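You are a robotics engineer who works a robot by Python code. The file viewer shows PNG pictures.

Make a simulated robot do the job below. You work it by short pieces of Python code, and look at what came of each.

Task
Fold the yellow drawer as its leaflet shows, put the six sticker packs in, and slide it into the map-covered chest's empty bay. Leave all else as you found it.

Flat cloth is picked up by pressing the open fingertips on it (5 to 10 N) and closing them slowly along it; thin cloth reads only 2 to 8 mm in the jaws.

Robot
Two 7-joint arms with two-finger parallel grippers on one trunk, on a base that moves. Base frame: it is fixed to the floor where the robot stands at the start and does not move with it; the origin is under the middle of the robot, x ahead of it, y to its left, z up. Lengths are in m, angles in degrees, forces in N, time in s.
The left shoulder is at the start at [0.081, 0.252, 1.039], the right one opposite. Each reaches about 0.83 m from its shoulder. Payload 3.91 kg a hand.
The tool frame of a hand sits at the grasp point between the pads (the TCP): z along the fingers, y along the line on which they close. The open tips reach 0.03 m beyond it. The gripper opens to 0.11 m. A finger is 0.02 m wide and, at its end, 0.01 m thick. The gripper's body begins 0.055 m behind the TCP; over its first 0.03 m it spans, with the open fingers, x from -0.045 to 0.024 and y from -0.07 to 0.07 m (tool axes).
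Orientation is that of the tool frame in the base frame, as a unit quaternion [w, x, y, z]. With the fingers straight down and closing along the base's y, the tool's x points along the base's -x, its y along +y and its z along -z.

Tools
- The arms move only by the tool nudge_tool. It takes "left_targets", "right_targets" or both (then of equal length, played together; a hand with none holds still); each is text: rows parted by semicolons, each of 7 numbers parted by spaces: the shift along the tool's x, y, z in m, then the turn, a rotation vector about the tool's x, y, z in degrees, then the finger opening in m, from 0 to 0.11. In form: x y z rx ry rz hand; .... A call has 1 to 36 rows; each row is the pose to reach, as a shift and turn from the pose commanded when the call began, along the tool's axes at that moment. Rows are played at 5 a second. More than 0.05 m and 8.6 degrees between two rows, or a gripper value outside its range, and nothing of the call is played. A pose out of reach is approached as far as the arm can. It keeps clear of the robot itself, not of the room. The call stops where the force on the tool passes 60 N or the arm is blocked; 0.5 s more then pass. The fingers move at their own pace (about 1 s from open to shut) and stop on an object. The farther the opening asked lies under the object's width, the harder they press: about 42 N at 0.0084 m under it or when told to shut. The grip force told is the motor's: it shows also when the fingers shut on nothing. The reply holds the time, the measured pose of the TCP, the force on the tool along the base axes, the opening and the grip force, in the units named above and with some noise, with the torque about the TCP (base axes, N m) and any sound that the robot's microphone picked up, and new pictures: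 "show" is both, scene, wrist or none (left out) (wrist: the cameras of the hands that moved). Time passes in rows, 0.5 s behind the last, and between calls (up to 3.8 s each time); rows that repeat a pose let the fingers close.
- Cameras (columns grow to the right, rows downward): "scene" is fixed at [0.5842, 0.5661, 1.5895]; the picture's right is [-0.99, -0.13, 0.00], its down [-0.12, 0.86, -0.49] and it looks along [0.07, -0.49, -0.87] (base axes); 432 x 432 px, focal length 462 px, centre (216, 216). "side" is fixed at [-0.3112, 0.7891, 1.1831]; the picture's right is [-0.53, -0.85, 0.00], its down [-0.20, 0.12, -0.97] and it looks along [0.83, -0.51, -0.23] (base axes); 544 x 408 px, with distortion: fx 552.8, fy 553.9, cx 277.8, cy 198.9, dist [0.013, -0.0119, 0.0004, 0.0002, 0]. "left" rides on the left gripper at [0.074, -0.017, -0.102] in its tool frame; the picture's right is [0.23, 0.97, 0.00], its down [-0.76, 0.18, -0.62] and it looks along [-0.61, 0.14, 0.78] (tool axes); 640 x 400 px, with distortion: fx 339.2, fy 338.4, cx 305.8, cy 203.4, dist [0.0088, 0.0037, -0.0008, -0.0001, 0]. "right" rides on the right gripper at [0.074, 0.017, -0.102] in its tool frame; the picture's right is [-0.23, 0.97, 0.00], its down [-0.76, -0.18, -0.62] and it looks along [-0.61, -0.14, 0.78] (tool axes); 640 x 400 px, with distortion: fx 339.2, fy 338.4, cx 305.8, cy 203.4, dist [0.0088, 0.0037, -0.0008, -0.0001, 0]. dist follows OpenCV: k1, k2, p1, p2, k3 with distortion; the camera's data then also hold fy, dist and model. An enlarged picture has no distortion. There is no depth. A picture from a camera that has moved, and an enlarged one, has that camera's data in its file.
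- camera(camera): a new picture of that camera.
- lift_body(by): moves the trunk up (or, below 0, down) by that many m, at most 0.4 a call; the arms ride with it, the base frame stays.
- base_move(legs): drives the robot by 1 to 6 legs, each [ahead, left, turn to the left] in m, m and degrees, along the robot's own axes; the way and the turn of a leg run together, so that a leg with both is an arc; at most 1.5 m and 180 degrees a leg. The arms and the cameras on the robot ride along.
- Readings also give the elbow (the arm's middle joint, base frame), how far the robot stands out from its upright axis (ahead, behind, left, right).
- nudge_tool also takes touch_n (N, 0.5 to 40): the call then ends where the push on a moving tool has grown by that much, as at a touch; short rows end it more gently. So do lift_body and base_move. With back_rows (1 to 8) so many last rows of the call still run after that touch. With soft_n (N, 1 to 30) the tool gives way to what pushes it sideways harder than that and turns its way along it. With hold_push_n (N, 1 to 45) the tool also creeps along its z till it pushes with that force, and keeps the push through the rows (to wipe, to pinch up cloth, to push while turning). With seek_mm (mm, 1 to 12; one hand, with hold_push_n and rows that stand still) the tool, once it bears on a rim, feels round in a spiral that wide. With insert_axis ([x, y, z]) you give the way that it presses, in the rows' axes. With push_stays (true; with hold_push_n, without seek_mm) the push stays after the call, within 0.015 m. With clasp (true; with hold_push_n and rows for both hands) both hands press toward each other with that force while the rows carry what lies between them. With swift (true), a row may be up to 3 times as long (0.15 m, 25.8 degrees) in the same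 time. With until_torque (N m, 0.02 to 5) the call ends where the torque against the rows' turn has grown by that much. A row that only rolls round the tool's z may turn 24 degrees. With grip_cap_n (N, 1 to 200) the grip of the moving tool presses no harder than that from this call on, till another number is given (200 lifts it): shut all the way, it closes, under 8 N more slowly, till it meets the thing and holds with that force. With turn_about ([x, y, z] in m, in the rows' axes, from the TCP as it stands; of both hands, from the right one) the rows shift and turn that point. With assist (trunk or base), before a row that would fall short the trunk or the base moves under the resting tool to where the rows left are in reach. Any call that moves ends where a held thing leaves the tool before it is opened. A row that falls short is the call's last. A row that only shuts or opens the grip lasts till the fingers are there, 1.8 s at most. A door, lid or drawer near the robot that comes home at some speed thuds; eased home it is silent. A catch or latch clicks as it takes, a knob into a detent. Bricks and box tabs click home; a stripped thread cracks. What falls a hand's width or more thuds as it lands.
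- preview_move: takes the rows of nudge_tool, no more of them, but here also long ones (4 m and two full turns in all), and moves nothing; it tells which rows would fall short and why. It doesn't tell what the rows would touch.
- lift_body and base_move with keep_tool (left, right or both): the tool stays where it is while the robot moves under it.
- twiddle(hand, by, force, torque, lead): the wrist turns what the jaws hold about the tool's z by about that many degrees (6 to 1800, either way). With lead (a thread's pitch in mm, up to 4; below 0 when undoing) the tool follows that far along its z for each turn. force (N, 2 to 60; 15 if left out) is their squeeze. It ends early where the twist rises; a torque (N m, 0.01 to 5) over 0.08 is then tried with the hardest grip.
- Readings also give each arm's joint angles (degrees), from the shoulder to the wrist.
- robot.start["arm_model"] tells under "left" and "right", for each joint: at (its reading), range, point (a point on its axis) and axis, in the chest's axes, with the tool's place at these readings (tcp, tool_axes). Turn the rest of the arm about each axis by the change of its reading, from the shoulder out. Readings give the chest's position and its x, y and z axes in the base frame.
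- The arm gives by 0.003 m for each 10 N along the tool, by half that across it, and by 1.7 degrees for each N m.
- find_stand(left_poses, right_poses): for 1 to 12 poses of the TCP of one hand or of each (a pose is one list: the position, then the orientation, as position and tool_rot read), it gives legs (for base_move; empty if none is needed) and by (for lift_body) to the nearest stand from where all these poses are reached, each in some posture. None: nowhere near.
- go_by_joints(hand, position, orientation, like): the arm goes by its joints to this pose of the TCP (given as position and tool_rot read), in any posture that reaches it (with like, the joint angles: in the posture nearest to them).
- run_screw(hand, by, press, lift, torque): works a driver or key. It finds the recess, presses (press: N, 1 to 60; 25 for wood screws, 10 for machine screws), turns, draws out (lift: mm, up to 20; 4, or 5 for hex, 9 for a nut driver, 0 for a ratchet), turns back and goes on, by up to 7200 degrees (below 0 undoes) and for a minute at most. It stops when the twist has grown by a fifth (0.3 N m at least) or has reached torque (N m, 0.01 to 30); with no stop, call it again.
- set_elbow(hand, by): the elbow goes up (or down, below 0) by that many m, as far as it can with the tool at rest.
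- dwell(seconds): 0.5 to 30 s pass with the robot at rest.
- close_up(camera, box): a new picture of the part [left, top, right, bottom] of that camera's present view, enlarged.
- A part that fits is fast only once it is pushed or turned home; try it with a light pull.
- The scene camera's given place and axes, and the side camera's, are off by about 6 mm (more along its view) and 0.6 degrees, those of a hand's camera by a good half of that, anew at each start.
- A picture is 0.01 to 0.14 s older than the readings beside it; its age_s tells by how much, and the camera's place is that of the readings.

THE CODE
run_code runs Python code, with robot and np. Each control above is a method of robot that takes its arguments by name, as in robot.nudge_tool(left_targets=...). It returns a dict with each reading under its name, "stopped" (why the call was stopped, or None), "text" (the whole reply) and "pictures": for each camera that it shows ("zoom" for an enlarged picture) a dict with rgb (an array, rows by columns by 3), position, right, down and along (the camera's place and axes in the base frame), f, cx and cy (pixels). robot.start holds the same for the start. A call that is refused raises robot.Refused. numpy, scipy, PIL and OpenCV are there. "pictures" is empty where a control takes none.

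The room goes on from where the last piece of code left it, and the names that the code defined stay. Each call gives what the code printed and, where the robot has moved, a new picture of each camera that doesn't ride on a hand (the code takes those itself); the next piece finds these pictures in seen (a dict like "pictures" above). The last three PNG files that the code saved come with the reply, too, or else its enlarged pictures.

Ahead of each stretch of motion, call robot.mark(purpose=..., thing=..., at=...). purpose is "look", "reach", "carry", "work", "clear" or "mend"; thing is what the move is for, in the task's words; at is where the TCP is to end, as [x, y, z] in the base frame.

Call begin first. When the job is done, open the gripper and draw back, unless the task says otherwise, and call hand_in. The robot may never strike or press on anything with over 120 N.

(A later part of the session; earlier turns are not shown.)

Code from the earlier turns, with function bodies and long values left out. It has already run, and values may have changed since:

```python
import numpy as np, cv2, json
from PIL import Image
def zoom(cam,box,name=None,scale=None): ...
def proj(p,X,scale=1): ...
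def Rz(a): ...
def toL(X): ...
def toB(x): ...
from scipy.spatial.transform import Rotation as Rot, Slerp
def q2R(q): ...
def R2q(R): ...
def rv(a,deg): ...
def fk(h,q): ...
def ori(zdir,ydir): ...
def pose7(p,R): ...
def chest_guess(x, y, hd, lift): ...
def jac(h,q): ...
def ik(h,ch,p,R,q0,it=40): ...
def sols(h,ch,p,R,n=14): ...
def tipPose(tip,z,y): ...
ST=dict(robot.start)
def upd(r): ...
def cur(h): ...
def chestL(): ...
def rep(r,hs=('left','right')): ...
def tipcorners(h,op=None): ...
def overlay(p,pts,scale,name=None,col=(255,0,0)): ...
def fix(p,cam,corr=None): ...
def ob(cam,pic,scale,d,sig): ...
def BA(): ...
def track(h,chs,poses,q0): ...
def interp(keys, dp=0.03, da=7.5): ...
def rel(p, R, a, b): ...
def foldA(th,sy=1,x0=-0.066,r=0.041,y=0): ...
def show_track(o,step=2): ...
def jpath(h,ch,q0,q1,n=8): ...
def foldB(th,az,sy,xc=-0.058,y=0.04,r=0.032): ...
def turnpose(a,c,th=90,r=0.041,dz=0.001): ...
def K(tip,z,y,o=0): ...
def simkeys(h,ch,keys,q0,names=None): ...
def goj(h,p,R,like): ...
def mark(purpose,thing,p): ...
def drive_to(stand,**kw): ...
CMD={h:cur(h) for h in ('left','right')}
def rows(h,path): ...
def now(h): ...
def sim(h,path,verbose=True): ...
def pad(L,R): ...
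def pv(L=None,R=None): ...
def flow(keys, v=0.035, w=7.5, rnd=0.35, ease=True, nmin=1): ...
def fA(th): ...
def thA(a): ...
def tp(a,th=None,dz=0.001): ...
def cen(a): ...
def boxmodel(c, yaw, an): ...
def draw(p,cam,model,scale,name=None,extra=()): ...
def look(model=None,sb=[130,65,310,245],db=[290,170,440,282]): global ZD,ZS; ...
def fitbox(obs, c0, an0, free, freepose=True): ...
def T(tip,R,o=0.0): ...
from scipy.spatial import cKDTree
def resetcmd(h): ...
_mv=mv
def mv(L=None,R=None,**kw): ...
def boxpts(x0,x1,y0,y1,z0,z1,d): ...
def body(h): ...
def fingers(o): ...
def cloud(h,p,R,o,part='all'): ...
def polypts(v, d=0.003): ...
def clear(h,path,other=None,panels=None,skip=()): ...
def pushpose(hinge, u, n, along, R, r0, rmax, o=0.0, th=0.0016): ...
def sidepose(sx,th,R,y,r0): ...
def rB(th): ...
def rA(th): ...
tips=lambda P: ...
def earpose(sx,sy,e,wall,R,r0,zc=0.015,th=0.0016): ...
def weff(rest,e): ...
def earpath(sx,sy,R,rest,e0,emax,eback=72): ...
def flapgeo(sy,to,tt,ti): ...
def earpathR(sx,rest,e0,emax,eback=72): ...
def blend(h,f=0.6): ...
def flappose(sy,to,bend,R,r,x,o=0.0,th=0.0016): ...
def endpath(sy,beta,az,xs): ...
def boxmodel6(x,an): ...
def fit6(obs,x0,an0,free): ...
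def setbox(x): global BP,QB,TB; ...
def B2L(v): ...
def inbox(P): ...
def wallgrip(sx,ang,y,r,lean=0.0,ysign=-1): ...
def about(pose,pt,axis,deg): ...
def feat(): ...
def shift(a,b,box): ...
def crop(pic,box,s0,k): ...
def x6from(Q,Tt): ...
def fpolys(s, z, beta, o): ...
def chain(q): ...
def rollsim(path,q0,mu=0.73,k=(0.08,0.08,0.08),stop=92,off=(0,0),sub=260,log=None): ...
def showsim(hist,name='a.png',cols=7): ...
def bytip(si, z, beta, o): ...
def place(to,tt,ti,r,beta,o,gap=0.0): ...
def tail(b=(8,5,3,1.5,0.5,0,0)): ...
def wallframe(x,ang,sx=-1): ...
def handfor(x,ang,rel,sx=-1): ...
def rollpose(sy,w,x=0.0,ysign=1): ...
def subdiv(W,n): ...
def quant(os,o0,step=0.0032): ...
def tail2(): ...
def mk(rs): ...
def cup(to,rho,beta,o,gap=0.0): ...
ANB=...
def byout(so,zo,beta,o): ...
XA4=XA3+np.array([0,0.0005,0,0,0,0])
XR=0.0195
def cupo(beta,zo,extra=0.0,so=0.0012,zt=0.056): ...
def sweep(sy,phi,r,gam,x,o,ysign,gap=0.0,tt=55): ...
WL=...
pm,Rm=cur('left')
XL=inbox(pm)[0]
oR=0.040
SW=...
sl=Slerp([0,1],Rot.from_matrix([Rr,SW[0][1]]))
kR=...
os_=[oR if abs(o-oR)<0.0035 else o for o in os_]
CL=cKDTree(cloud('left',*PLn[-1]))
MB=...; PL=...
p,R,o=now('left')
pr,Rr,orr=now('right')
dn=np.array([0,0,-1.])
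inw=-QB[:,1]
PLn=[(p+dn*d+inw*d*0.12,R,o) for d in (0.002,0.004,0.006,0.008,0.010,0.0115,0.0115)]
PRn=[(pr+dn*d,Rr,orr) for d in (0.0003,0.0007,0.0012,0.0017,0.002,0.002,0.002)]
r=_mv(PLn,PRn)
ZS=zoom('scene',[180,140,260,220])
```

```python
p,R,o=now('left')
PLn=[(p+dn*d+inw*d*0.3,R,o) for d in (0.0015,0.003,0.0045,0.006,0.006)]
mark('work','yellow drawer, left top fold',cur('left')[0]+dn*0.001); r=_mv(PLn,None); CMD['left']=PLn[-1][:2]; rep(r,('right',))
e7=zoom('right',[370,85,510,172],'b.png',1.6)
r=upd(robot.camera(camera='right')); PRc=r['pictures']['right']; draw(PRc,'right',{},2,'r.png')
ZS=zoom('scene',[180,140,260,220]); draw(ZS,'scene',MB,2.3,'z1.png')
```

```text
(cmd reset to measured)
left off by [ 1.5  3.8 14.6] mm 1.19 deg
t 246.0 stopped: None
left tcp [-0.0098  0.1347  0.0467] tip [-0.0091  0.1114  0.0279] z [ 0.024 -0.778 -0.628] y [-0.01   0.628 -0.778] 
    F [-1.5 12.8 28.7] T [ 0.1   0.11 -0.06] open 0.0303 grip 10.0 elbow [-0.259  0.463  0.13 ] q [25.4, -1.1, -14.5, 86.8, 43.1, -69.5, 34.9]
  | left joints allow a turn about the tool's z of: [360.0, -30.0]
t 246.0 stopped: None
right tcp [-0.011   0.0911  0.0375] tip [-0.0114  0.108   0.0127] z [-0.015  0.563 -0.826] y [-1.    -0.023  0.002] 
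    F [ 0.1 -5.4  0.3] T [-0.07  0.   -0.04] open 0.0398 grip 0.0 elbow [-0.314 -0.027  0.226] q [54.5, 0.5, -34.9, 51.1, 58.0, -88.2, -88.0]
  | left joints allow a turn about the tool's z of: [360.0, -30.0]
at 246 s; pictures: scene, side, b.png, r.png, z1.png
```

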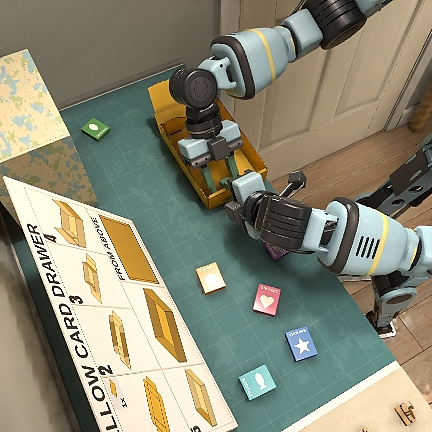

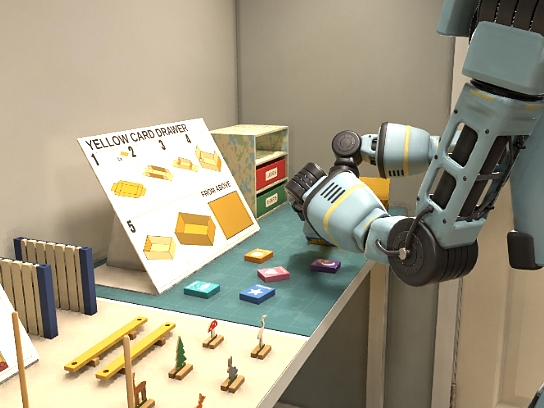

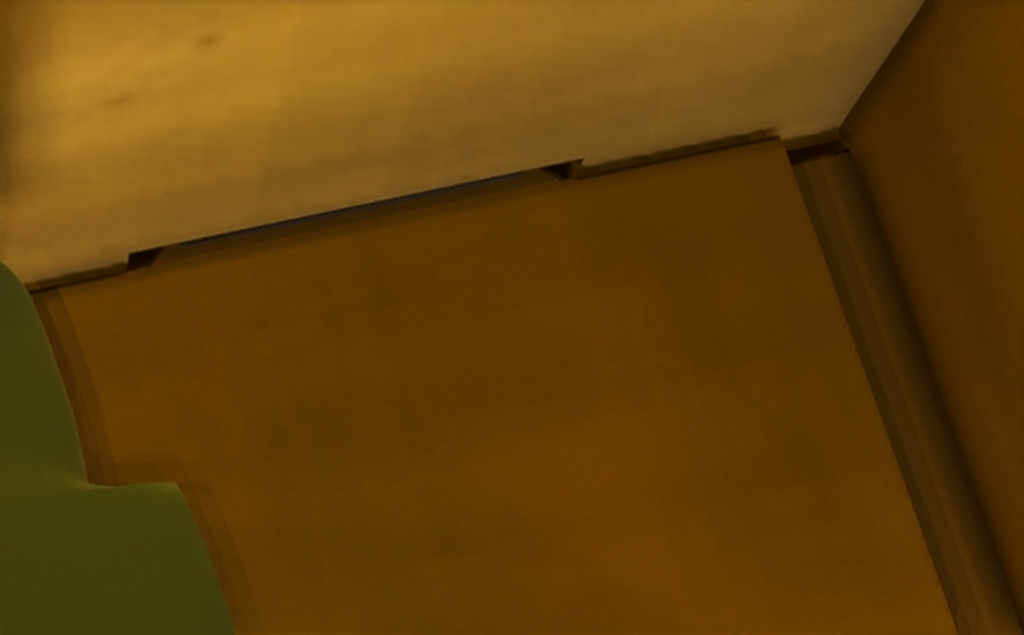

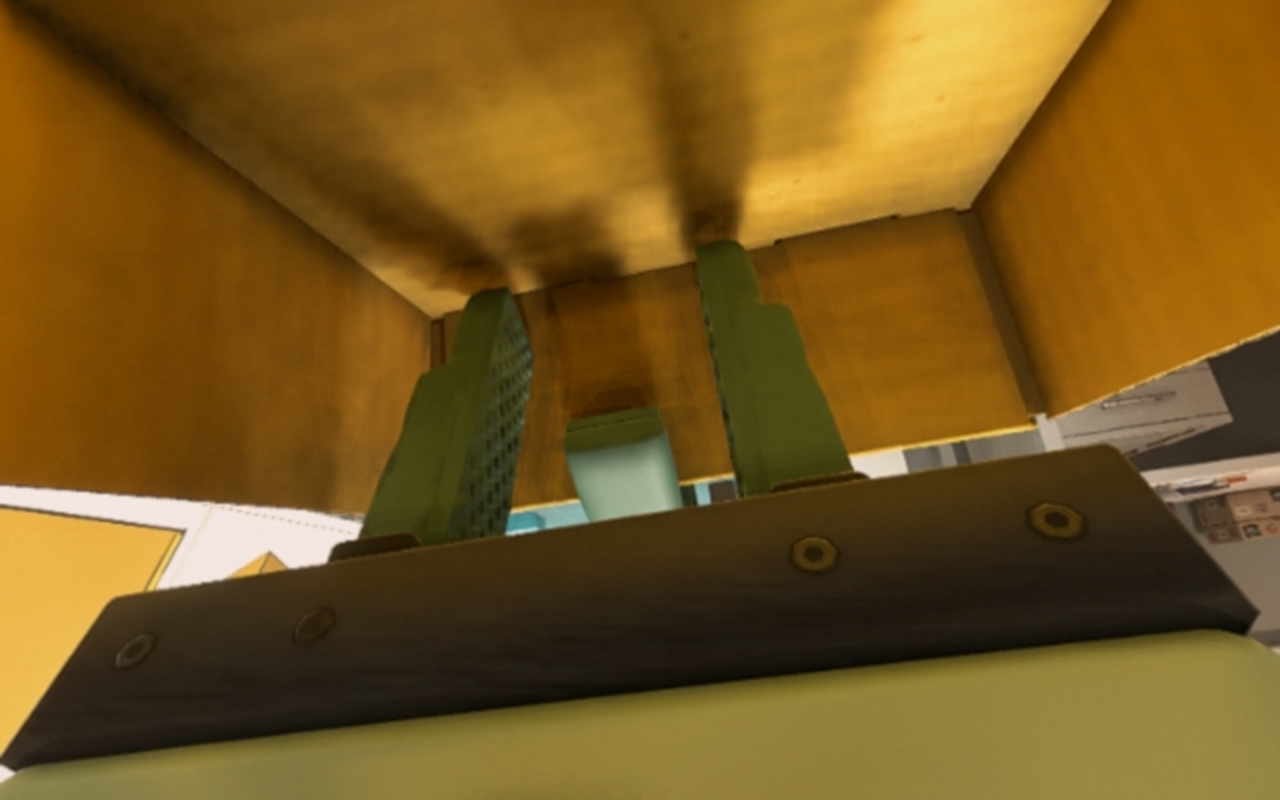

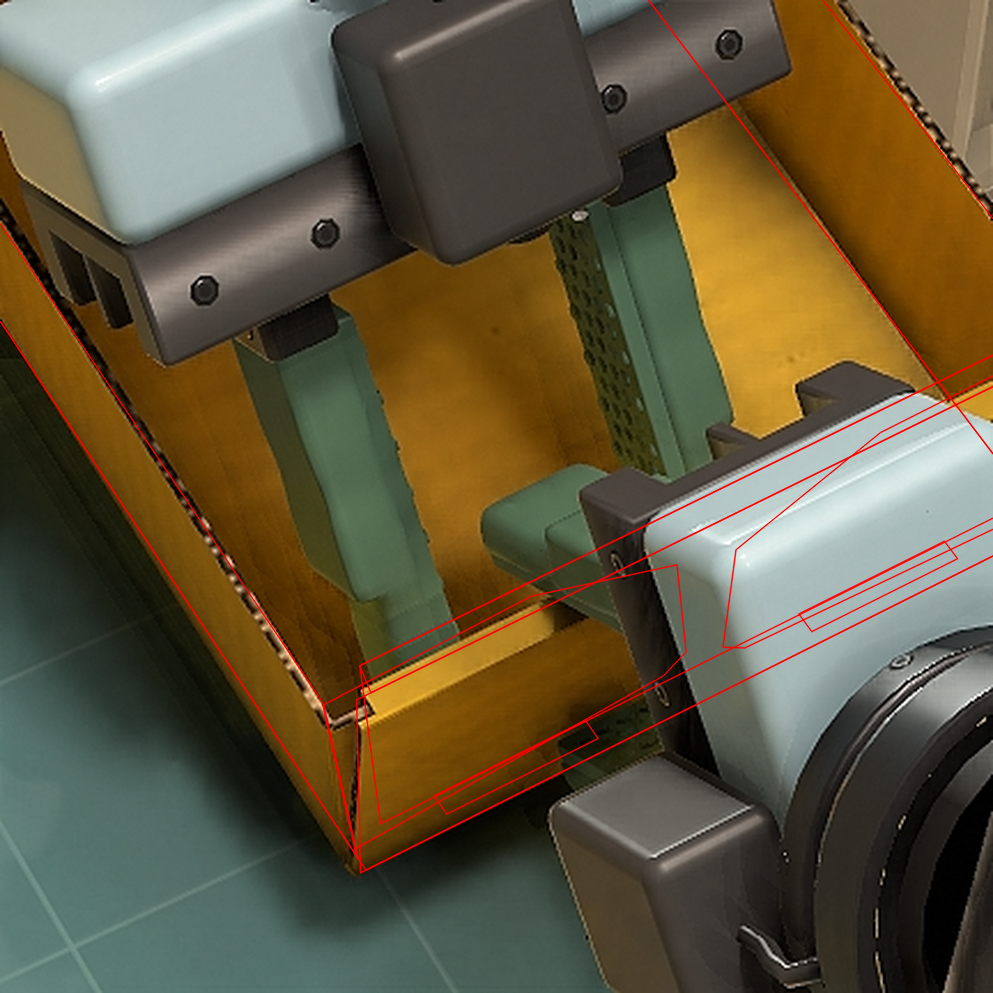

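```python
print([k for k in ST if not k.startswith(('left_','right_'))])
e3b=zoom('scene',[196,183,224,211],'z1.png',2.3)
e8=zoom('right',[420,90,530,220],'z2.png',1.6)
r=upd(robot.camera(camera='left')); PL=r['pictures']['left']; draw(PL,'left',{},2,'l.png')
```

```text
['stopped', 'text', 'time', 'trunk travel left (down, up)', 'robot x, y, heading', 'stands out', 'chest position', 'chest axes', 'pictures', 'arm_model', "right joints allow a turn about the tool's z of", "left joints allow a turn about the tool's z of", 'stopped in row 6 (left hand)', 'stopped in row 12 (left hand)', 'stopped in row 7 (right hand)', 'taken']
at 246 s; pictures: z1.png, z2.png, l.png
```

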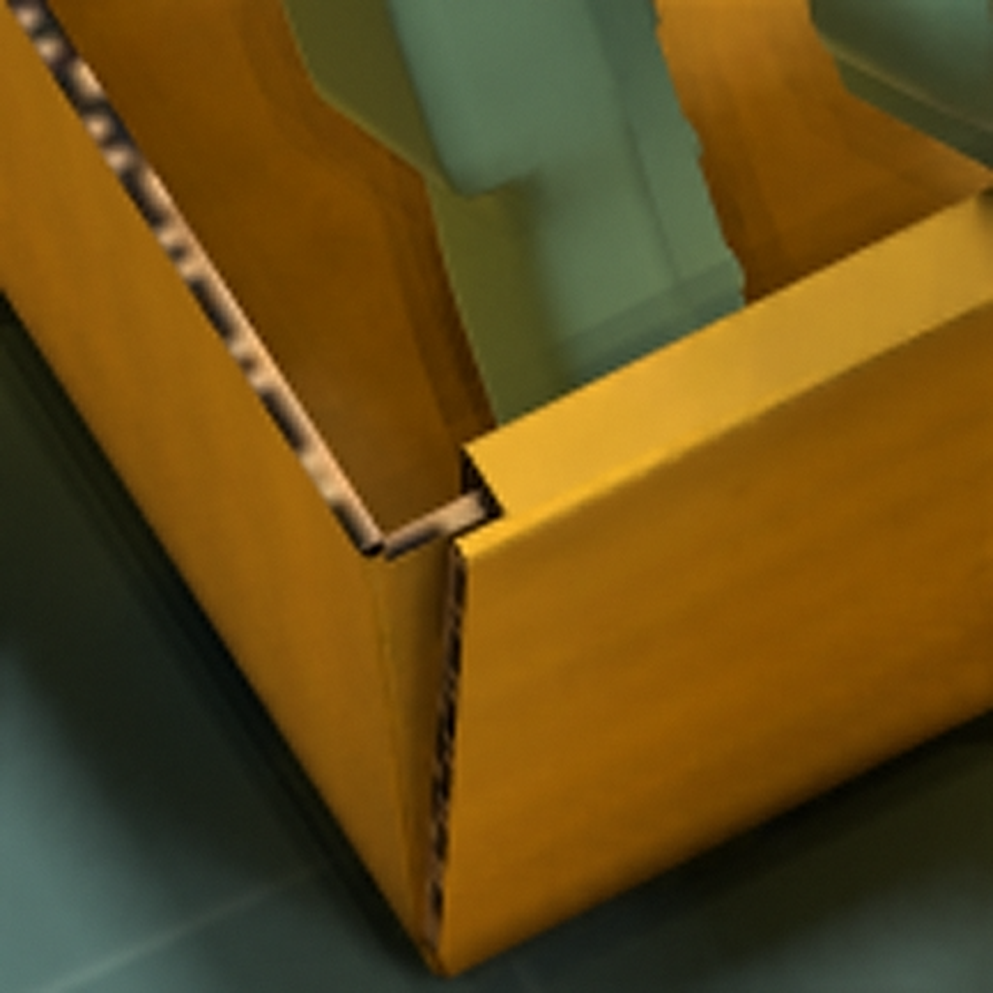

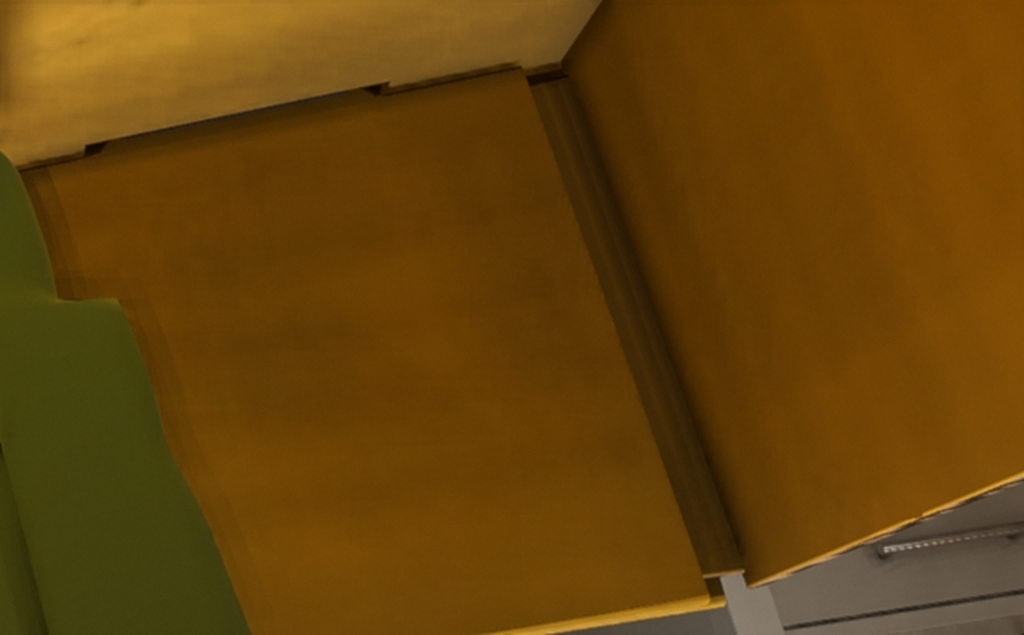

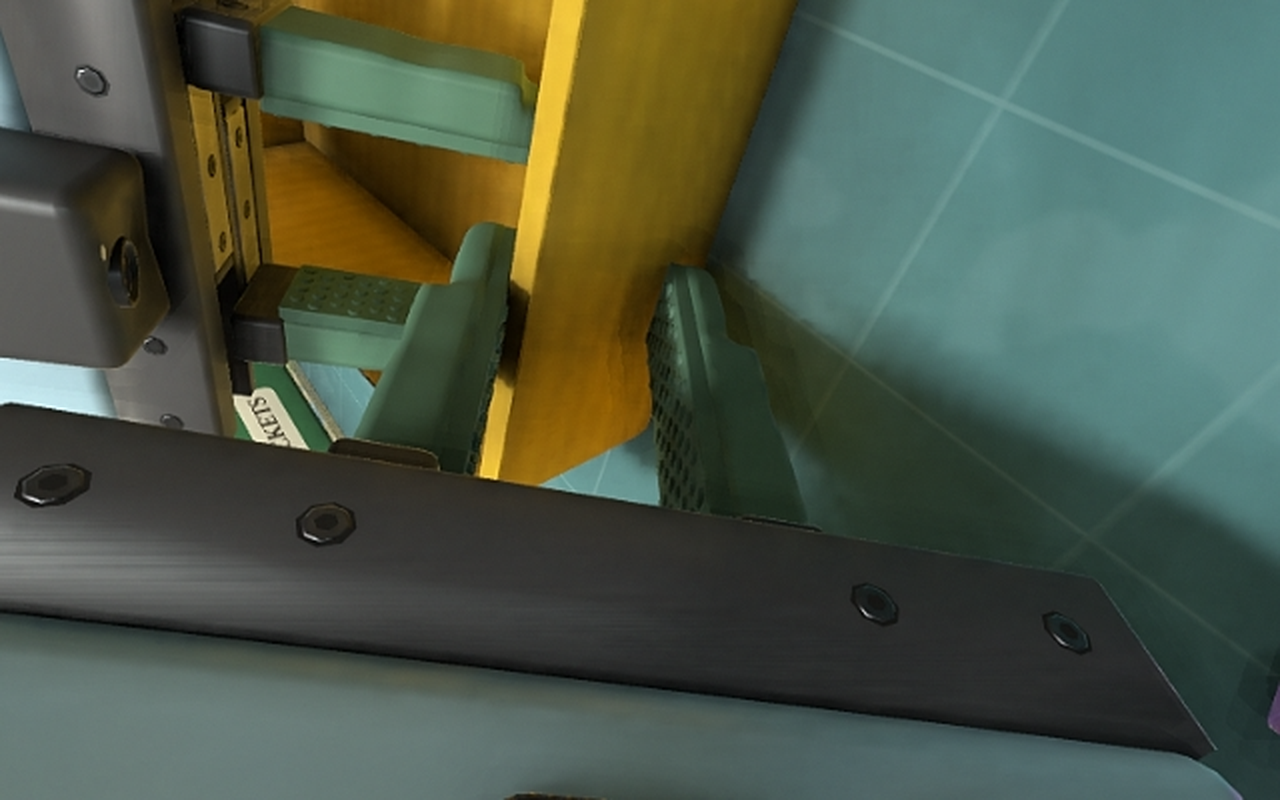

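```python
def corners(h,sy):
    p,R=cur(h); o=ST[h+'_opening']; t=p+0.03*R[:,2]; cs=[inbox(t+s*o/2*R[:,1]) for s in (1,-1)]; cs.sort(key=lambda c:-sy*c[1])
    print('outer (s,z)',round((sy*cs[0][1]-0.1005)*1000,1),round((cs[0][2]-0.0012)*1000,1),'inner',round((sy*cs[1][1]-0.1005)*1000,1),round((cs[1][2]-0.0012)*1000,1),'x',round(cs[0][0]*1000,1))
corners('left',1)
WL=[byout(so,zo,b,o) for so,zo,b,o in [(0.000,0.008,50,0.028),(0.0015,0.016,50,0.028),(0.002,0.022,51,0.028),(0.0018,0.027,52.5,0.0245),(0.001,0.032,54,0.0212),(0.0,0.0355,55,0.0178),(-0.001,0.0345,55,0.0178),(-0.0016,0.032,55,0.0178),(-0.002,0.0295,55,0.0178),(-0.0024,0.027,55,0.0178),(-0.0028,0.025,55,0.0178),(-0.0028,0.025,55,0.0178)]]
PLn=[rollpose(1,w,XR) for w in WL]
print(min(cKDTree(cloud('right',*cur('right'),0.04)).query(cloud('left',*a))[0].min() for a in PLn[2:]))
mark('work','yellow drawer, left top fold',rollpose(1,WL[6],XR)[0]); r=_mv(PLn,None); CMD['left']=PLn[-1][:2]; rep(r,('right',)); corners('left',1)
e7=zoom('right',[370,85,510,172],'b.png',1.6)
e3c=zoom('scene',[196,183,224,211],'z1.png',2.3)
r=upd(robot.camera(camera='left')); PL=r['pictures']['left']; draw(PL,'left',{},2,'l.png')
```

```text
outer (s,z) 0.3 15.3 inner -18.8 38.9 x 21.3
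0.010555222492787435
left off by [0.6 2.1 3.1] mm 0.15 deg
t 248.5 stopped: None
left tcp [-0.0109  0.1394  0.0534] tip [-0.0103  0.1149  0.0361] z [ 0.019 -0.818 -0.576] y [-0.013  0.575 -0.818] 
    F [-3.9  9.  11. ] T [ 0.24 -0.05 -0.06] open 0.02 grip 8.7 elbow [-0.266  0.472  0.129] q [23.9, -0.5, -12.8, 88.6, 47.4, -68.9, 32.5]
  | left joints allow a turn about the tool's z of: [230.0, -30.0]
t 248.5 stopped: None
right tcp [-0.0092  0.0892  0.0379] tip [-0.0095  0.1061  0.0131] z [-0.011  0.565 -0.825] y [-1.    -0.021 -0.001] 
    F [ 0.5 -7.6  0.1] T [-0.22 -0.13 -0.04] open 0.0405 grip 0.6 elbow [-0.313 -0.026  0.226] q [54.6, 0.5, -34.7, 51.0, 58.1, -88.1, -88.3]
  | left joints allow a turn about the tool's z of: [230.0, -30.0]
outer (s,z) -0.0 27.2 inner -11.5 43.5 x 20.1
at 249 s; pictures: scene, side, b.png, z1.png, l.png
```

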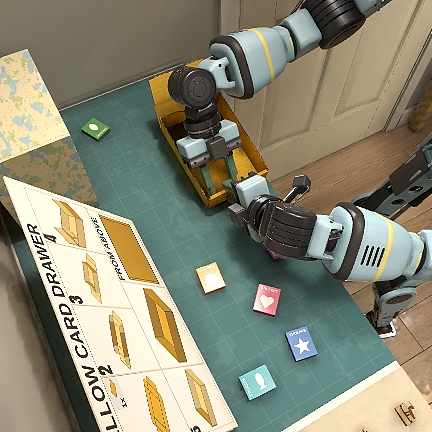

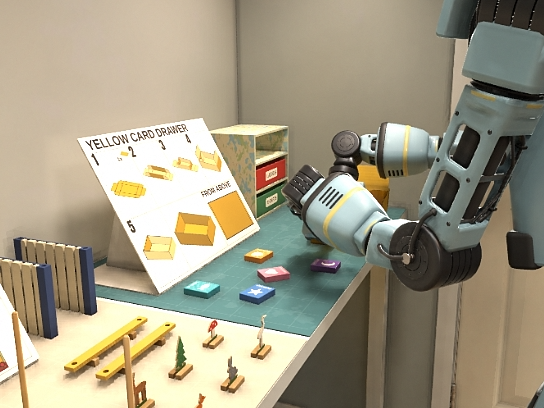

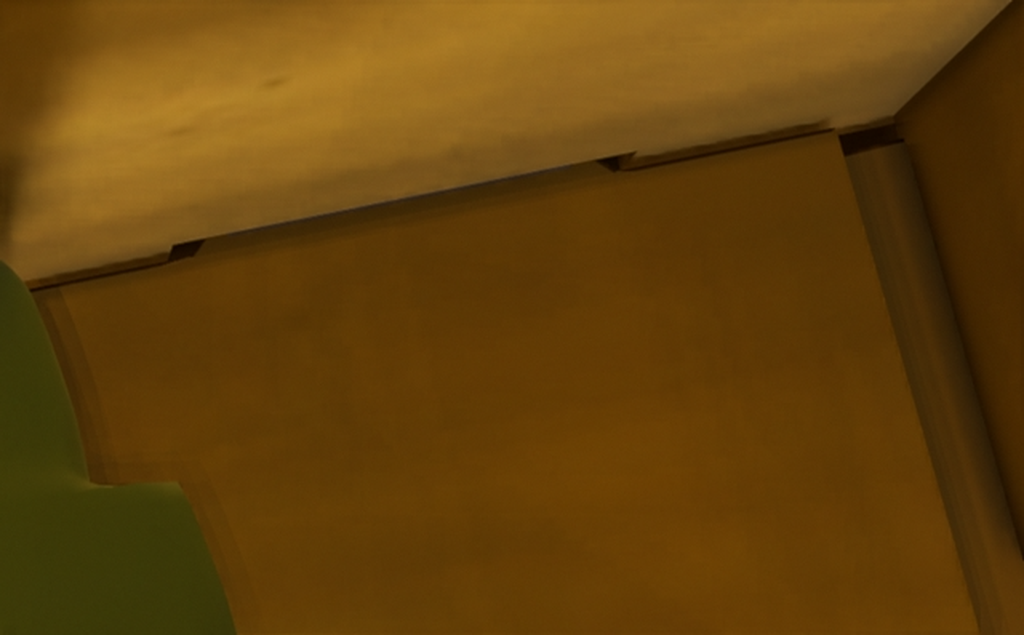

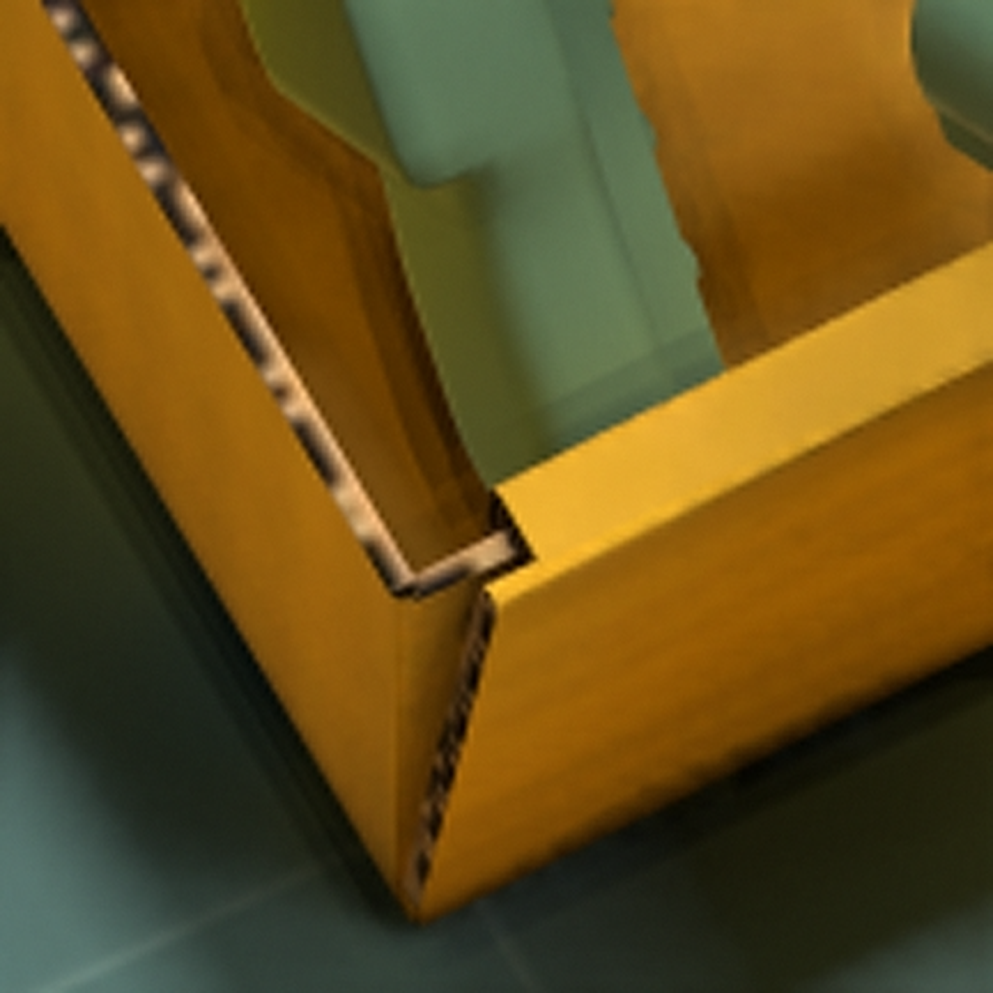

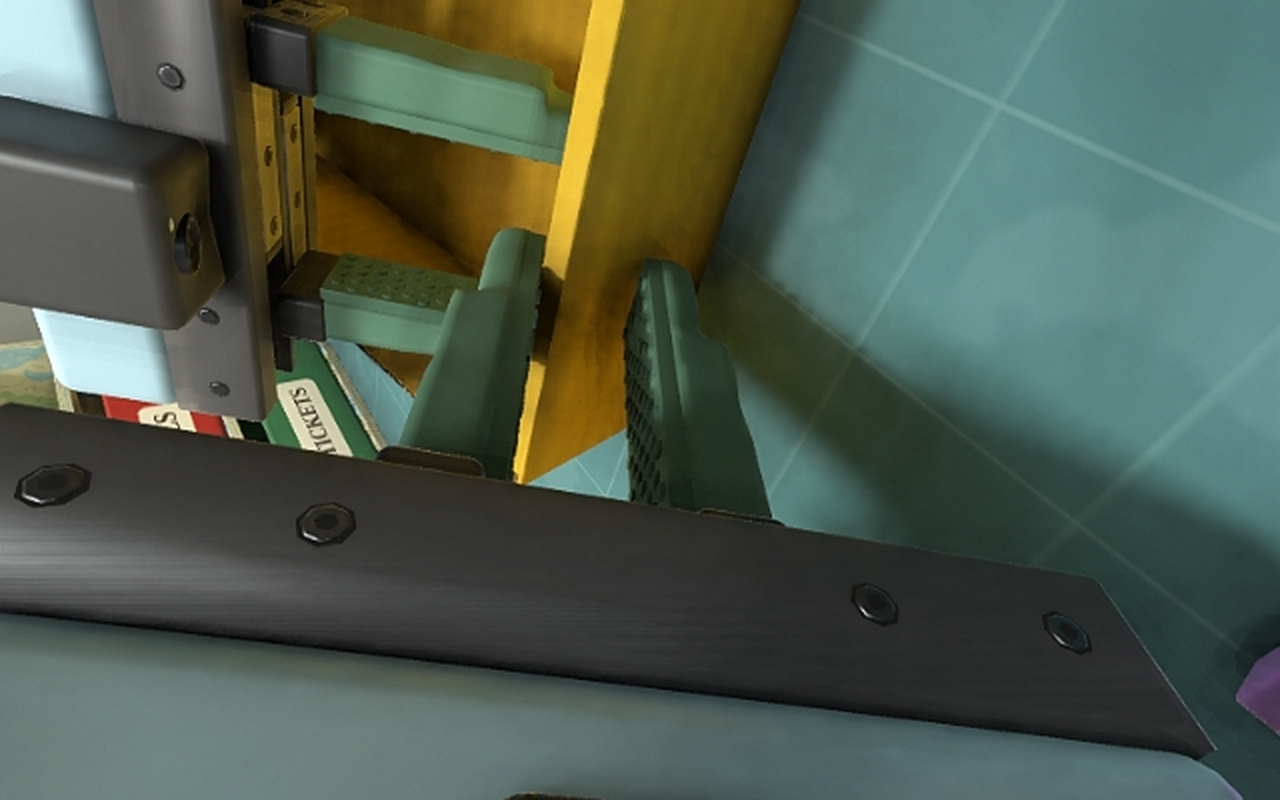

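```python
ZS=zoom('scene',[120,60,290,230]); draw(ZS,'scene',MB,2.3,'z1.png')
e8=zoom('right',[385,85,492,152],'z2.png',2)
a=e8['rgb'].astype(float); Image.fromarray(np.clip((a/255)**0.6*255*1.2,0,255).astype(np.uint8)).resize((1600,993),Image.BICUBIC).save('z2.png')
r=upd(robot.camera(camera='right')); PRc=r['pictures']['right']; draw(PRc,'right',{},2,'r.png')
```

```text
at 249 s; pictures: z1.png, z2.png, r.png
```

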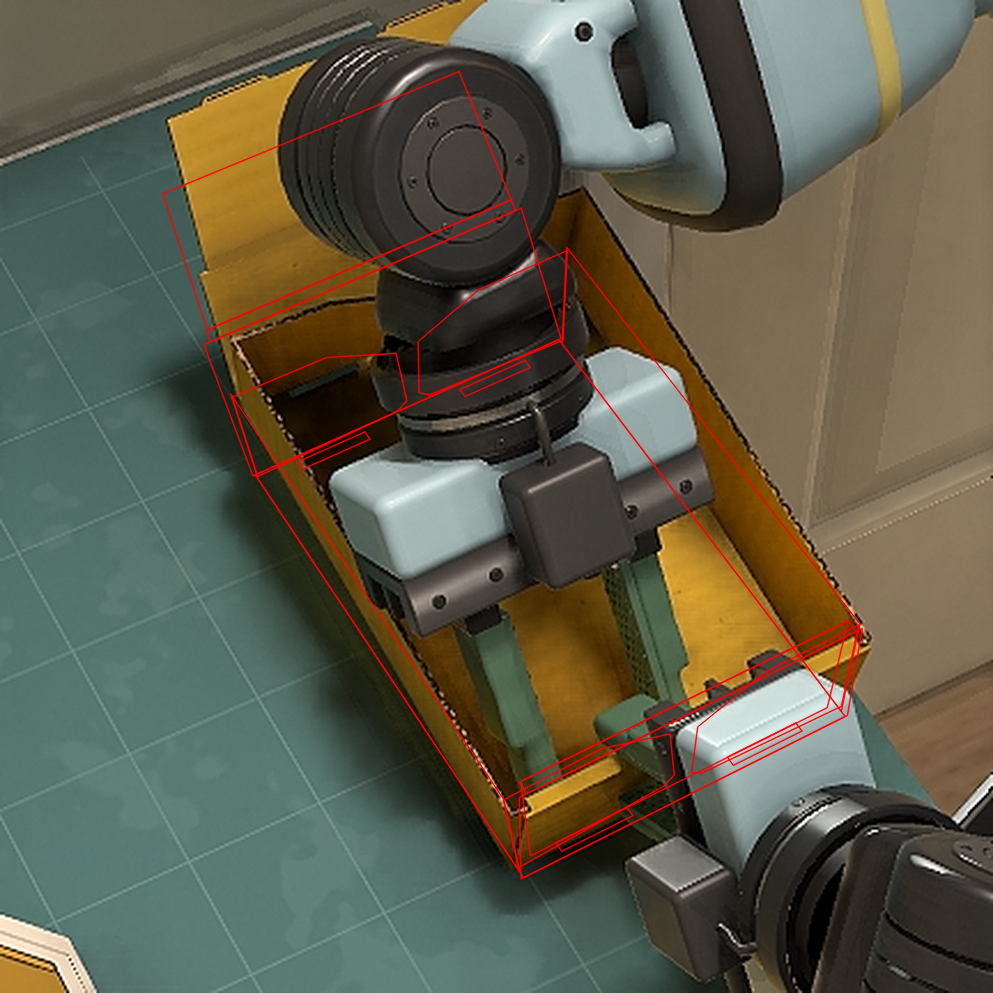

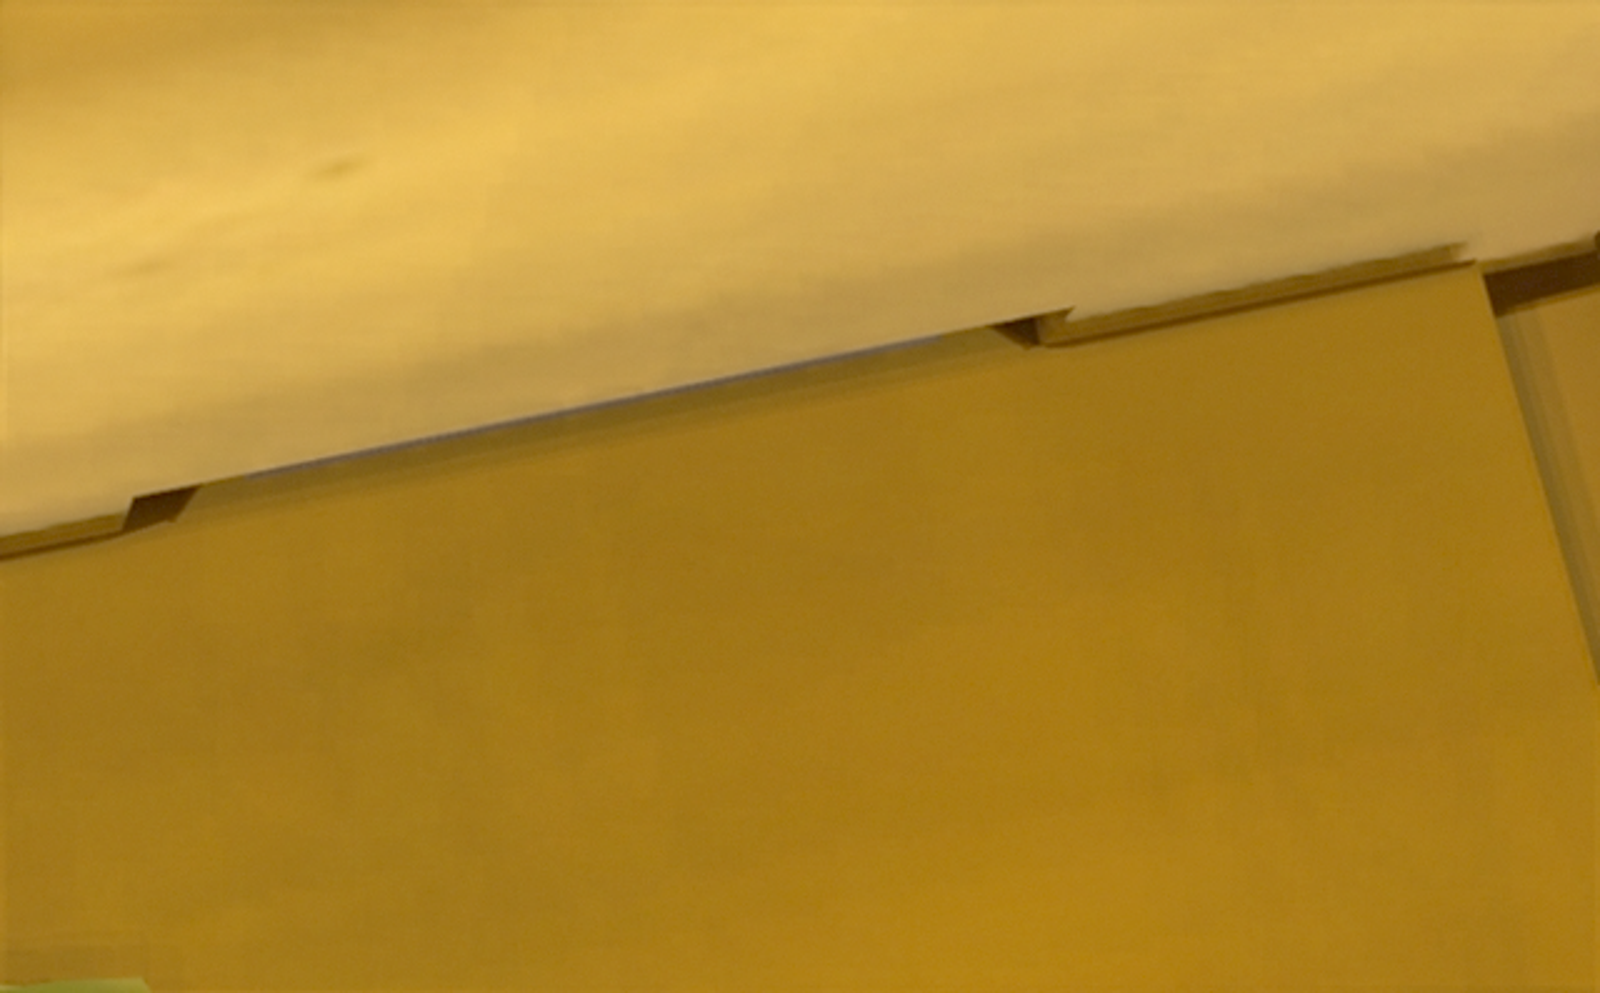

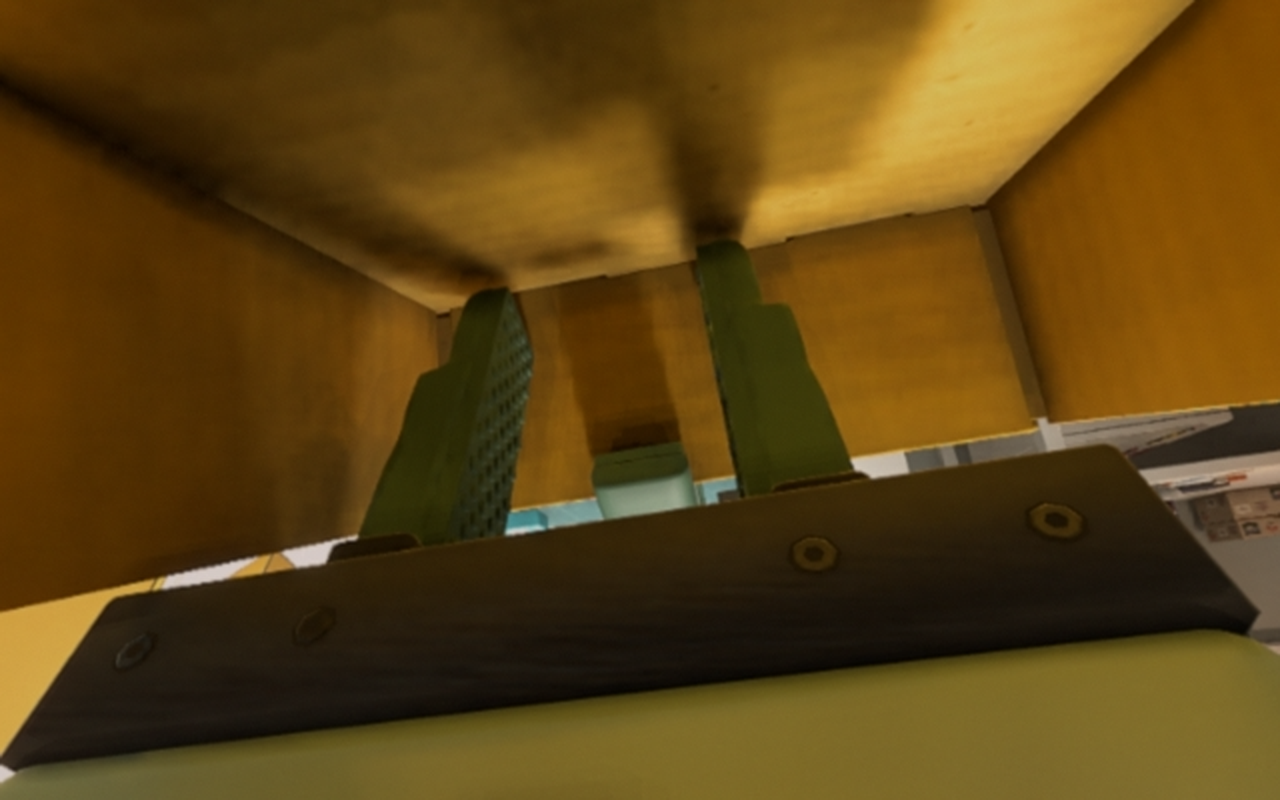

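```python
WL=[byout(so,zo,b,o) for so,zo,b,o in [(-0.001,0.028,55,0.0245),(0.0003,0.032,56,0.0245),(0.0005,0.036,57.5,0.0245),(0.0005,0.040,59,0.0205),(0.0005,0.0435,60.5,0.017),(0.0005,0.046,62,0.0135),(0.0005,0.0455,62,0.0135),(0.0005,0.043,62,0.0135),(0.0005,0.041,62,0.0135),(0.0005,0.041,62,0.0135)]]
PLn=[rollpose(1,w,XR) for w in WL]
print(min(cKDTree(cloud('right',*cur('right'),0.04)).query(cloud('left',*a))[0].min() for a in PLn), min(cloud('left',*a)[:,2].min() for a in PLn))
if pv(L=PLn):
    mark('mend','yellow drawer, left top fold',PLn[-1][0]); r=_mv(PLn,None); CMD['left']=PLn[-1][:2]; rep(r,('right',)); corners('left',1)
    e7=zoom('right',[385,85,492,152],'b.png',1.6)
    ZS=zoom('scene',[120,60,290,230]); draw(ZS,'scene',MB,2.3,'z1.png')
    r=upd(robot.camera(camera='left')); PL=r['pictures']['left']; draw(PL,'left',{},2,'l.png')
```

```text
0.013104609971090145 0.02060847955711008
sim left 10 rows; end q [ 22.  -1. -10.  89.  55. -66.  27.] maxerr 0.0002 elbow y min 0.470 wrist y min 0.293 end elbow [-0.28  0.48  0.13]
preview: every row is in reach
left off by [ 2.3  1.5 -1.3] mm 0.33 deg
t 250.6 stopped: None
left tcp [-0.0094  0.146   0.0605] tip [-0.0086  0.1195  0.0464] z [ 0.027 -0.882 -0.471] y [-0.011  0.471 -0.882] 
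    F [-0.9  5.  -1.5] T [0.24 0.04 0.  ] open 0.0166 grip 15.9 elbow [-0.275  0.481  0.125] q [21.9, -0.4, -10.2, 88.7, 54.7, -66.1, 26.7]
  | left joints allow a turn about the tool's z of: [220.0, -40.0]
t 250.6 stopped: None
right tcp [-0.0095  0.09    0.037 ] tip [-0.0101  0.1072  0.0124] z [-0.02   0.571 -0.821] y [-1.    -0.027  0.005] 
    F [ 0.8 -3.7  0.7] T [-0.06 -0.01 -0.01] open 0.04 grip 0.1 elbow [-0.31  -0.026  0.224] q [54.6, 0.4, -34.7, 50.9, 58.4, -88.3, -88.3]
  | left joints allow a turn about the tool's z of: [220.0, -40.0]
outer (s,z) 2.7 38.3 inner -5.1 52.9 x 22.0
at 251 s; pictures: scene, side, b.png, z1.png, l.png
```

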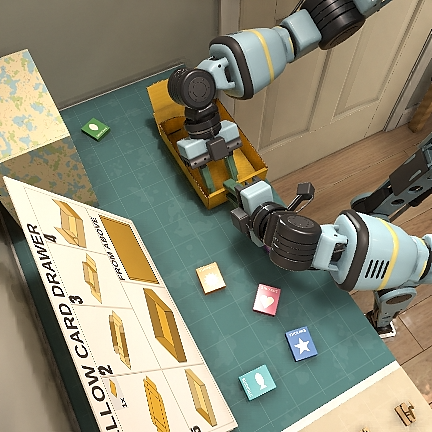

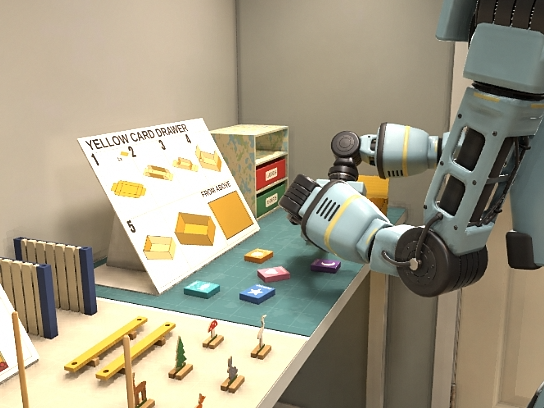

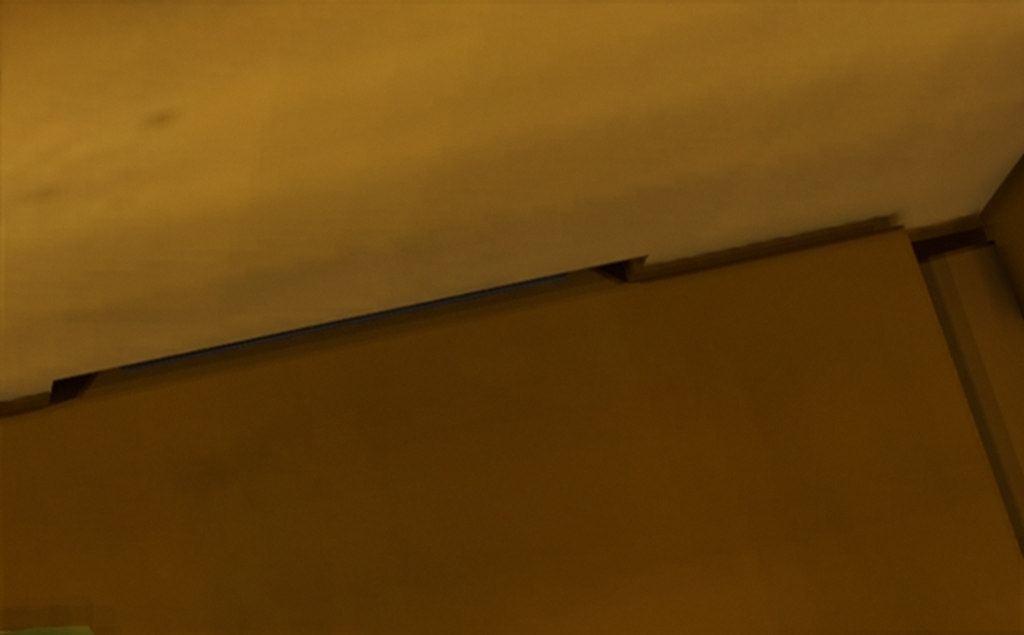

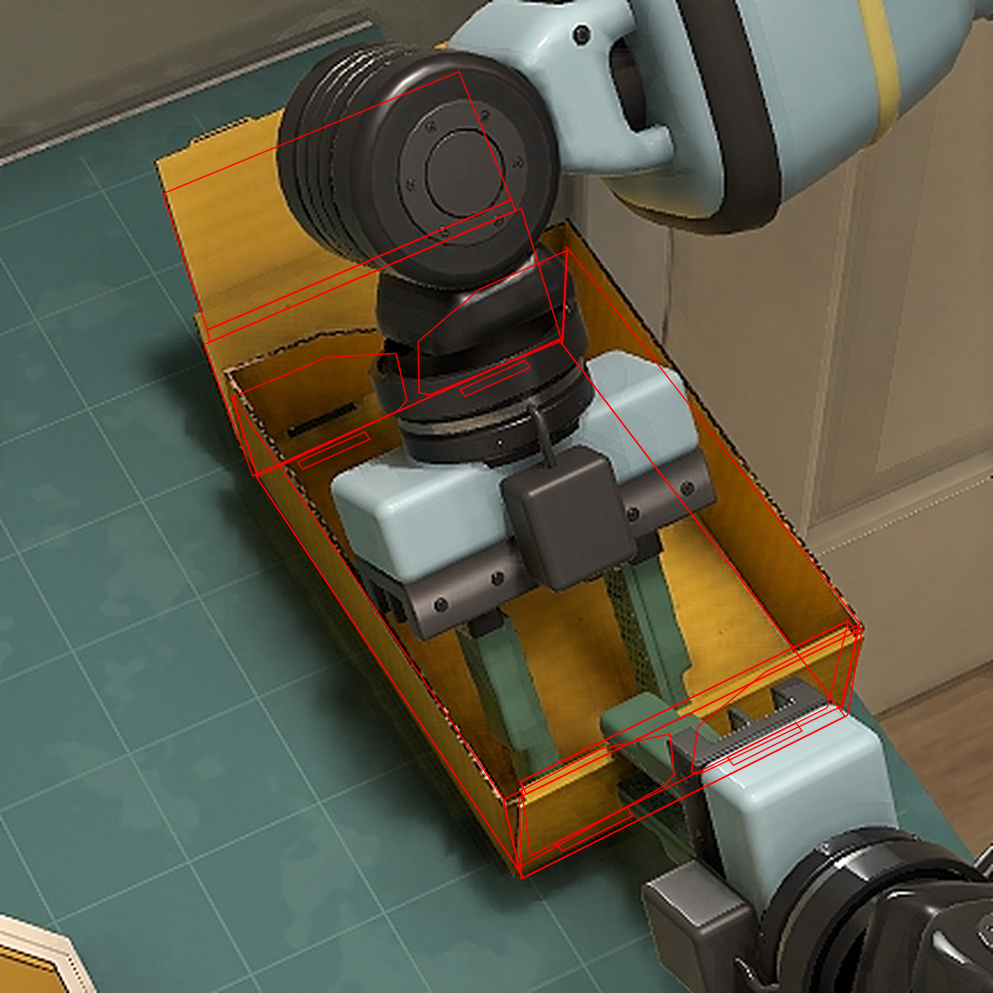

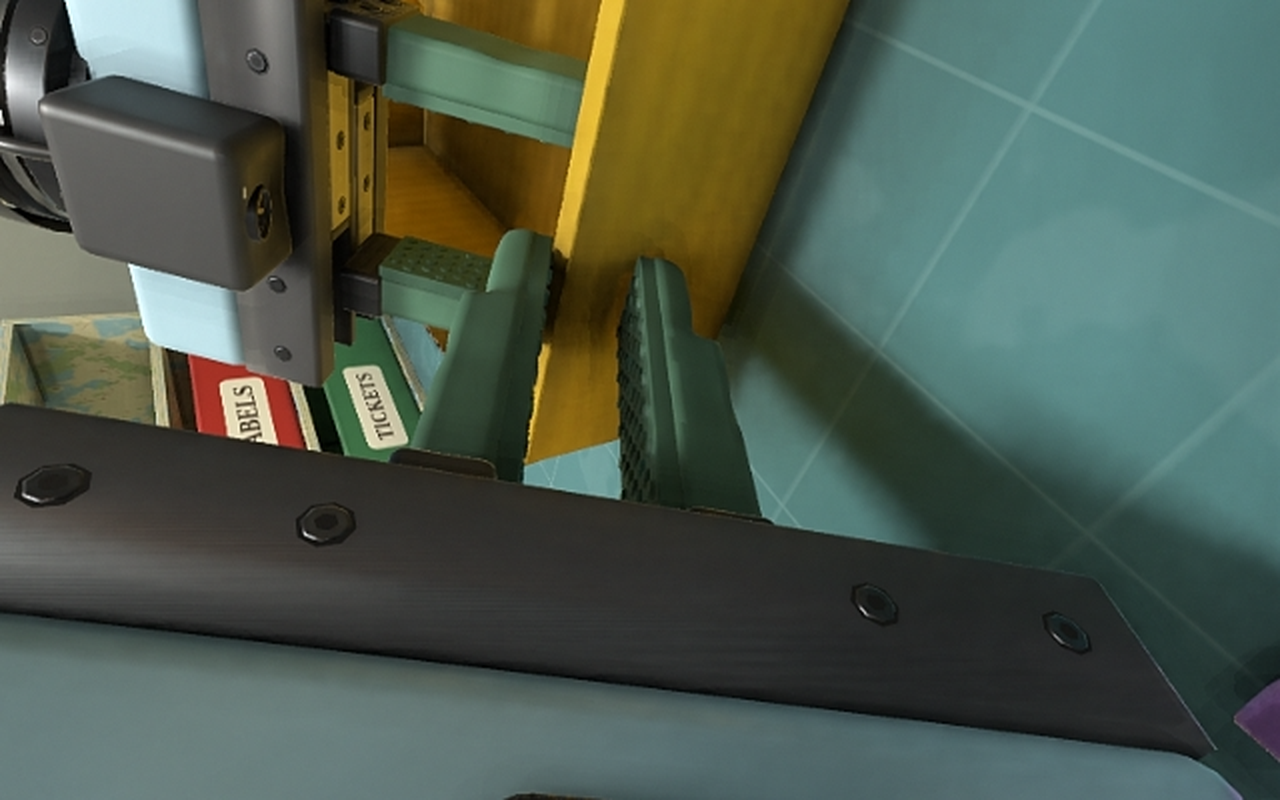

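```python
p,R,o=now('left')
PLn=[(p+dn*d+inw*i,R,0.0168) for d,i in ((0.0,0.001),(0.002,0.002),(0.005,0.0025),(0.008,0.0028),(0.011,0.003),(0.0135,0.003),(0.015,0.003),(0.015,0.003))]
mark('work','yellow drawer, left top fold',cur('left')[0]+dn*0.002); r=_mv(PLn,None); CMD['left']=PLn[-1][:2]; rep(r,('right',)); corners('left',1)
def gam(z,name,s=2):
    a=z['rgb'].astype(float); im=Image.fromarray(np.clip((a/255)**0.6*255*1.2,0,255).astype(np.uint8)); im.resize((int(im.width*s),int(im.height*s)),Image.BICUBIC).save(name)
e7=zoom('right',[385,85,492,152]); gam(e7,'b.png',2.5)
ZS=zoom('scene',[120,60,290,230]); draw(ZS,'scene',MB,2.3,'z1.png')
e3d=zoom('scene',[196,183,224,211],'z2.png',2.3)
```

```text
(cmd reset to measured)
left off by [1.7 1.7 9.5] mm 1.41 deg
t 252.3 stopped: None
left tcp [-0.0099  0.1431  0.0563] tip [-0.0091  0.1163  0.0429] z [ 0.027 -0.894 -0.448] y [-0.011  0.448 -0.894] 
    F [-0.6  8.  21. ] T [-0.15  0.23 -0.09] open 0.0196 grip 12.3 elbow [-0.277  0.476  0.128] q [21.8, -0.7, -9.9, 87.0, 56.4, -64.8, 24.6]
  | left joints allow a turn about the tool's z of: [210.0, -30.0]
t 252.3 stopped: None
right tcp [-0.0103  0.0898  0.0365] tip [-0.0109  0.1068  0.0118] z [-0.019  0.569 -0.822] y [-1.    -0.027  0.004] 
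    F [ 0.1 -4.1 -0.2] T [-0.08 -0.   -0.03] open 0.04 grip 0.0 elbow [-0.31  -0.026  0.224] q [54.5, 0.4, -34.7, 50.6, 58.4, -88.2, -88.5]
  | left joints allow a turn about the tool's z of: [210.0, -30.0]
outer (s,z) 0.0 33.3 inner -8.8 50.8 x 21.4
at 252 s; pictures: scene, side, b.png, z1.png, z2.png
```

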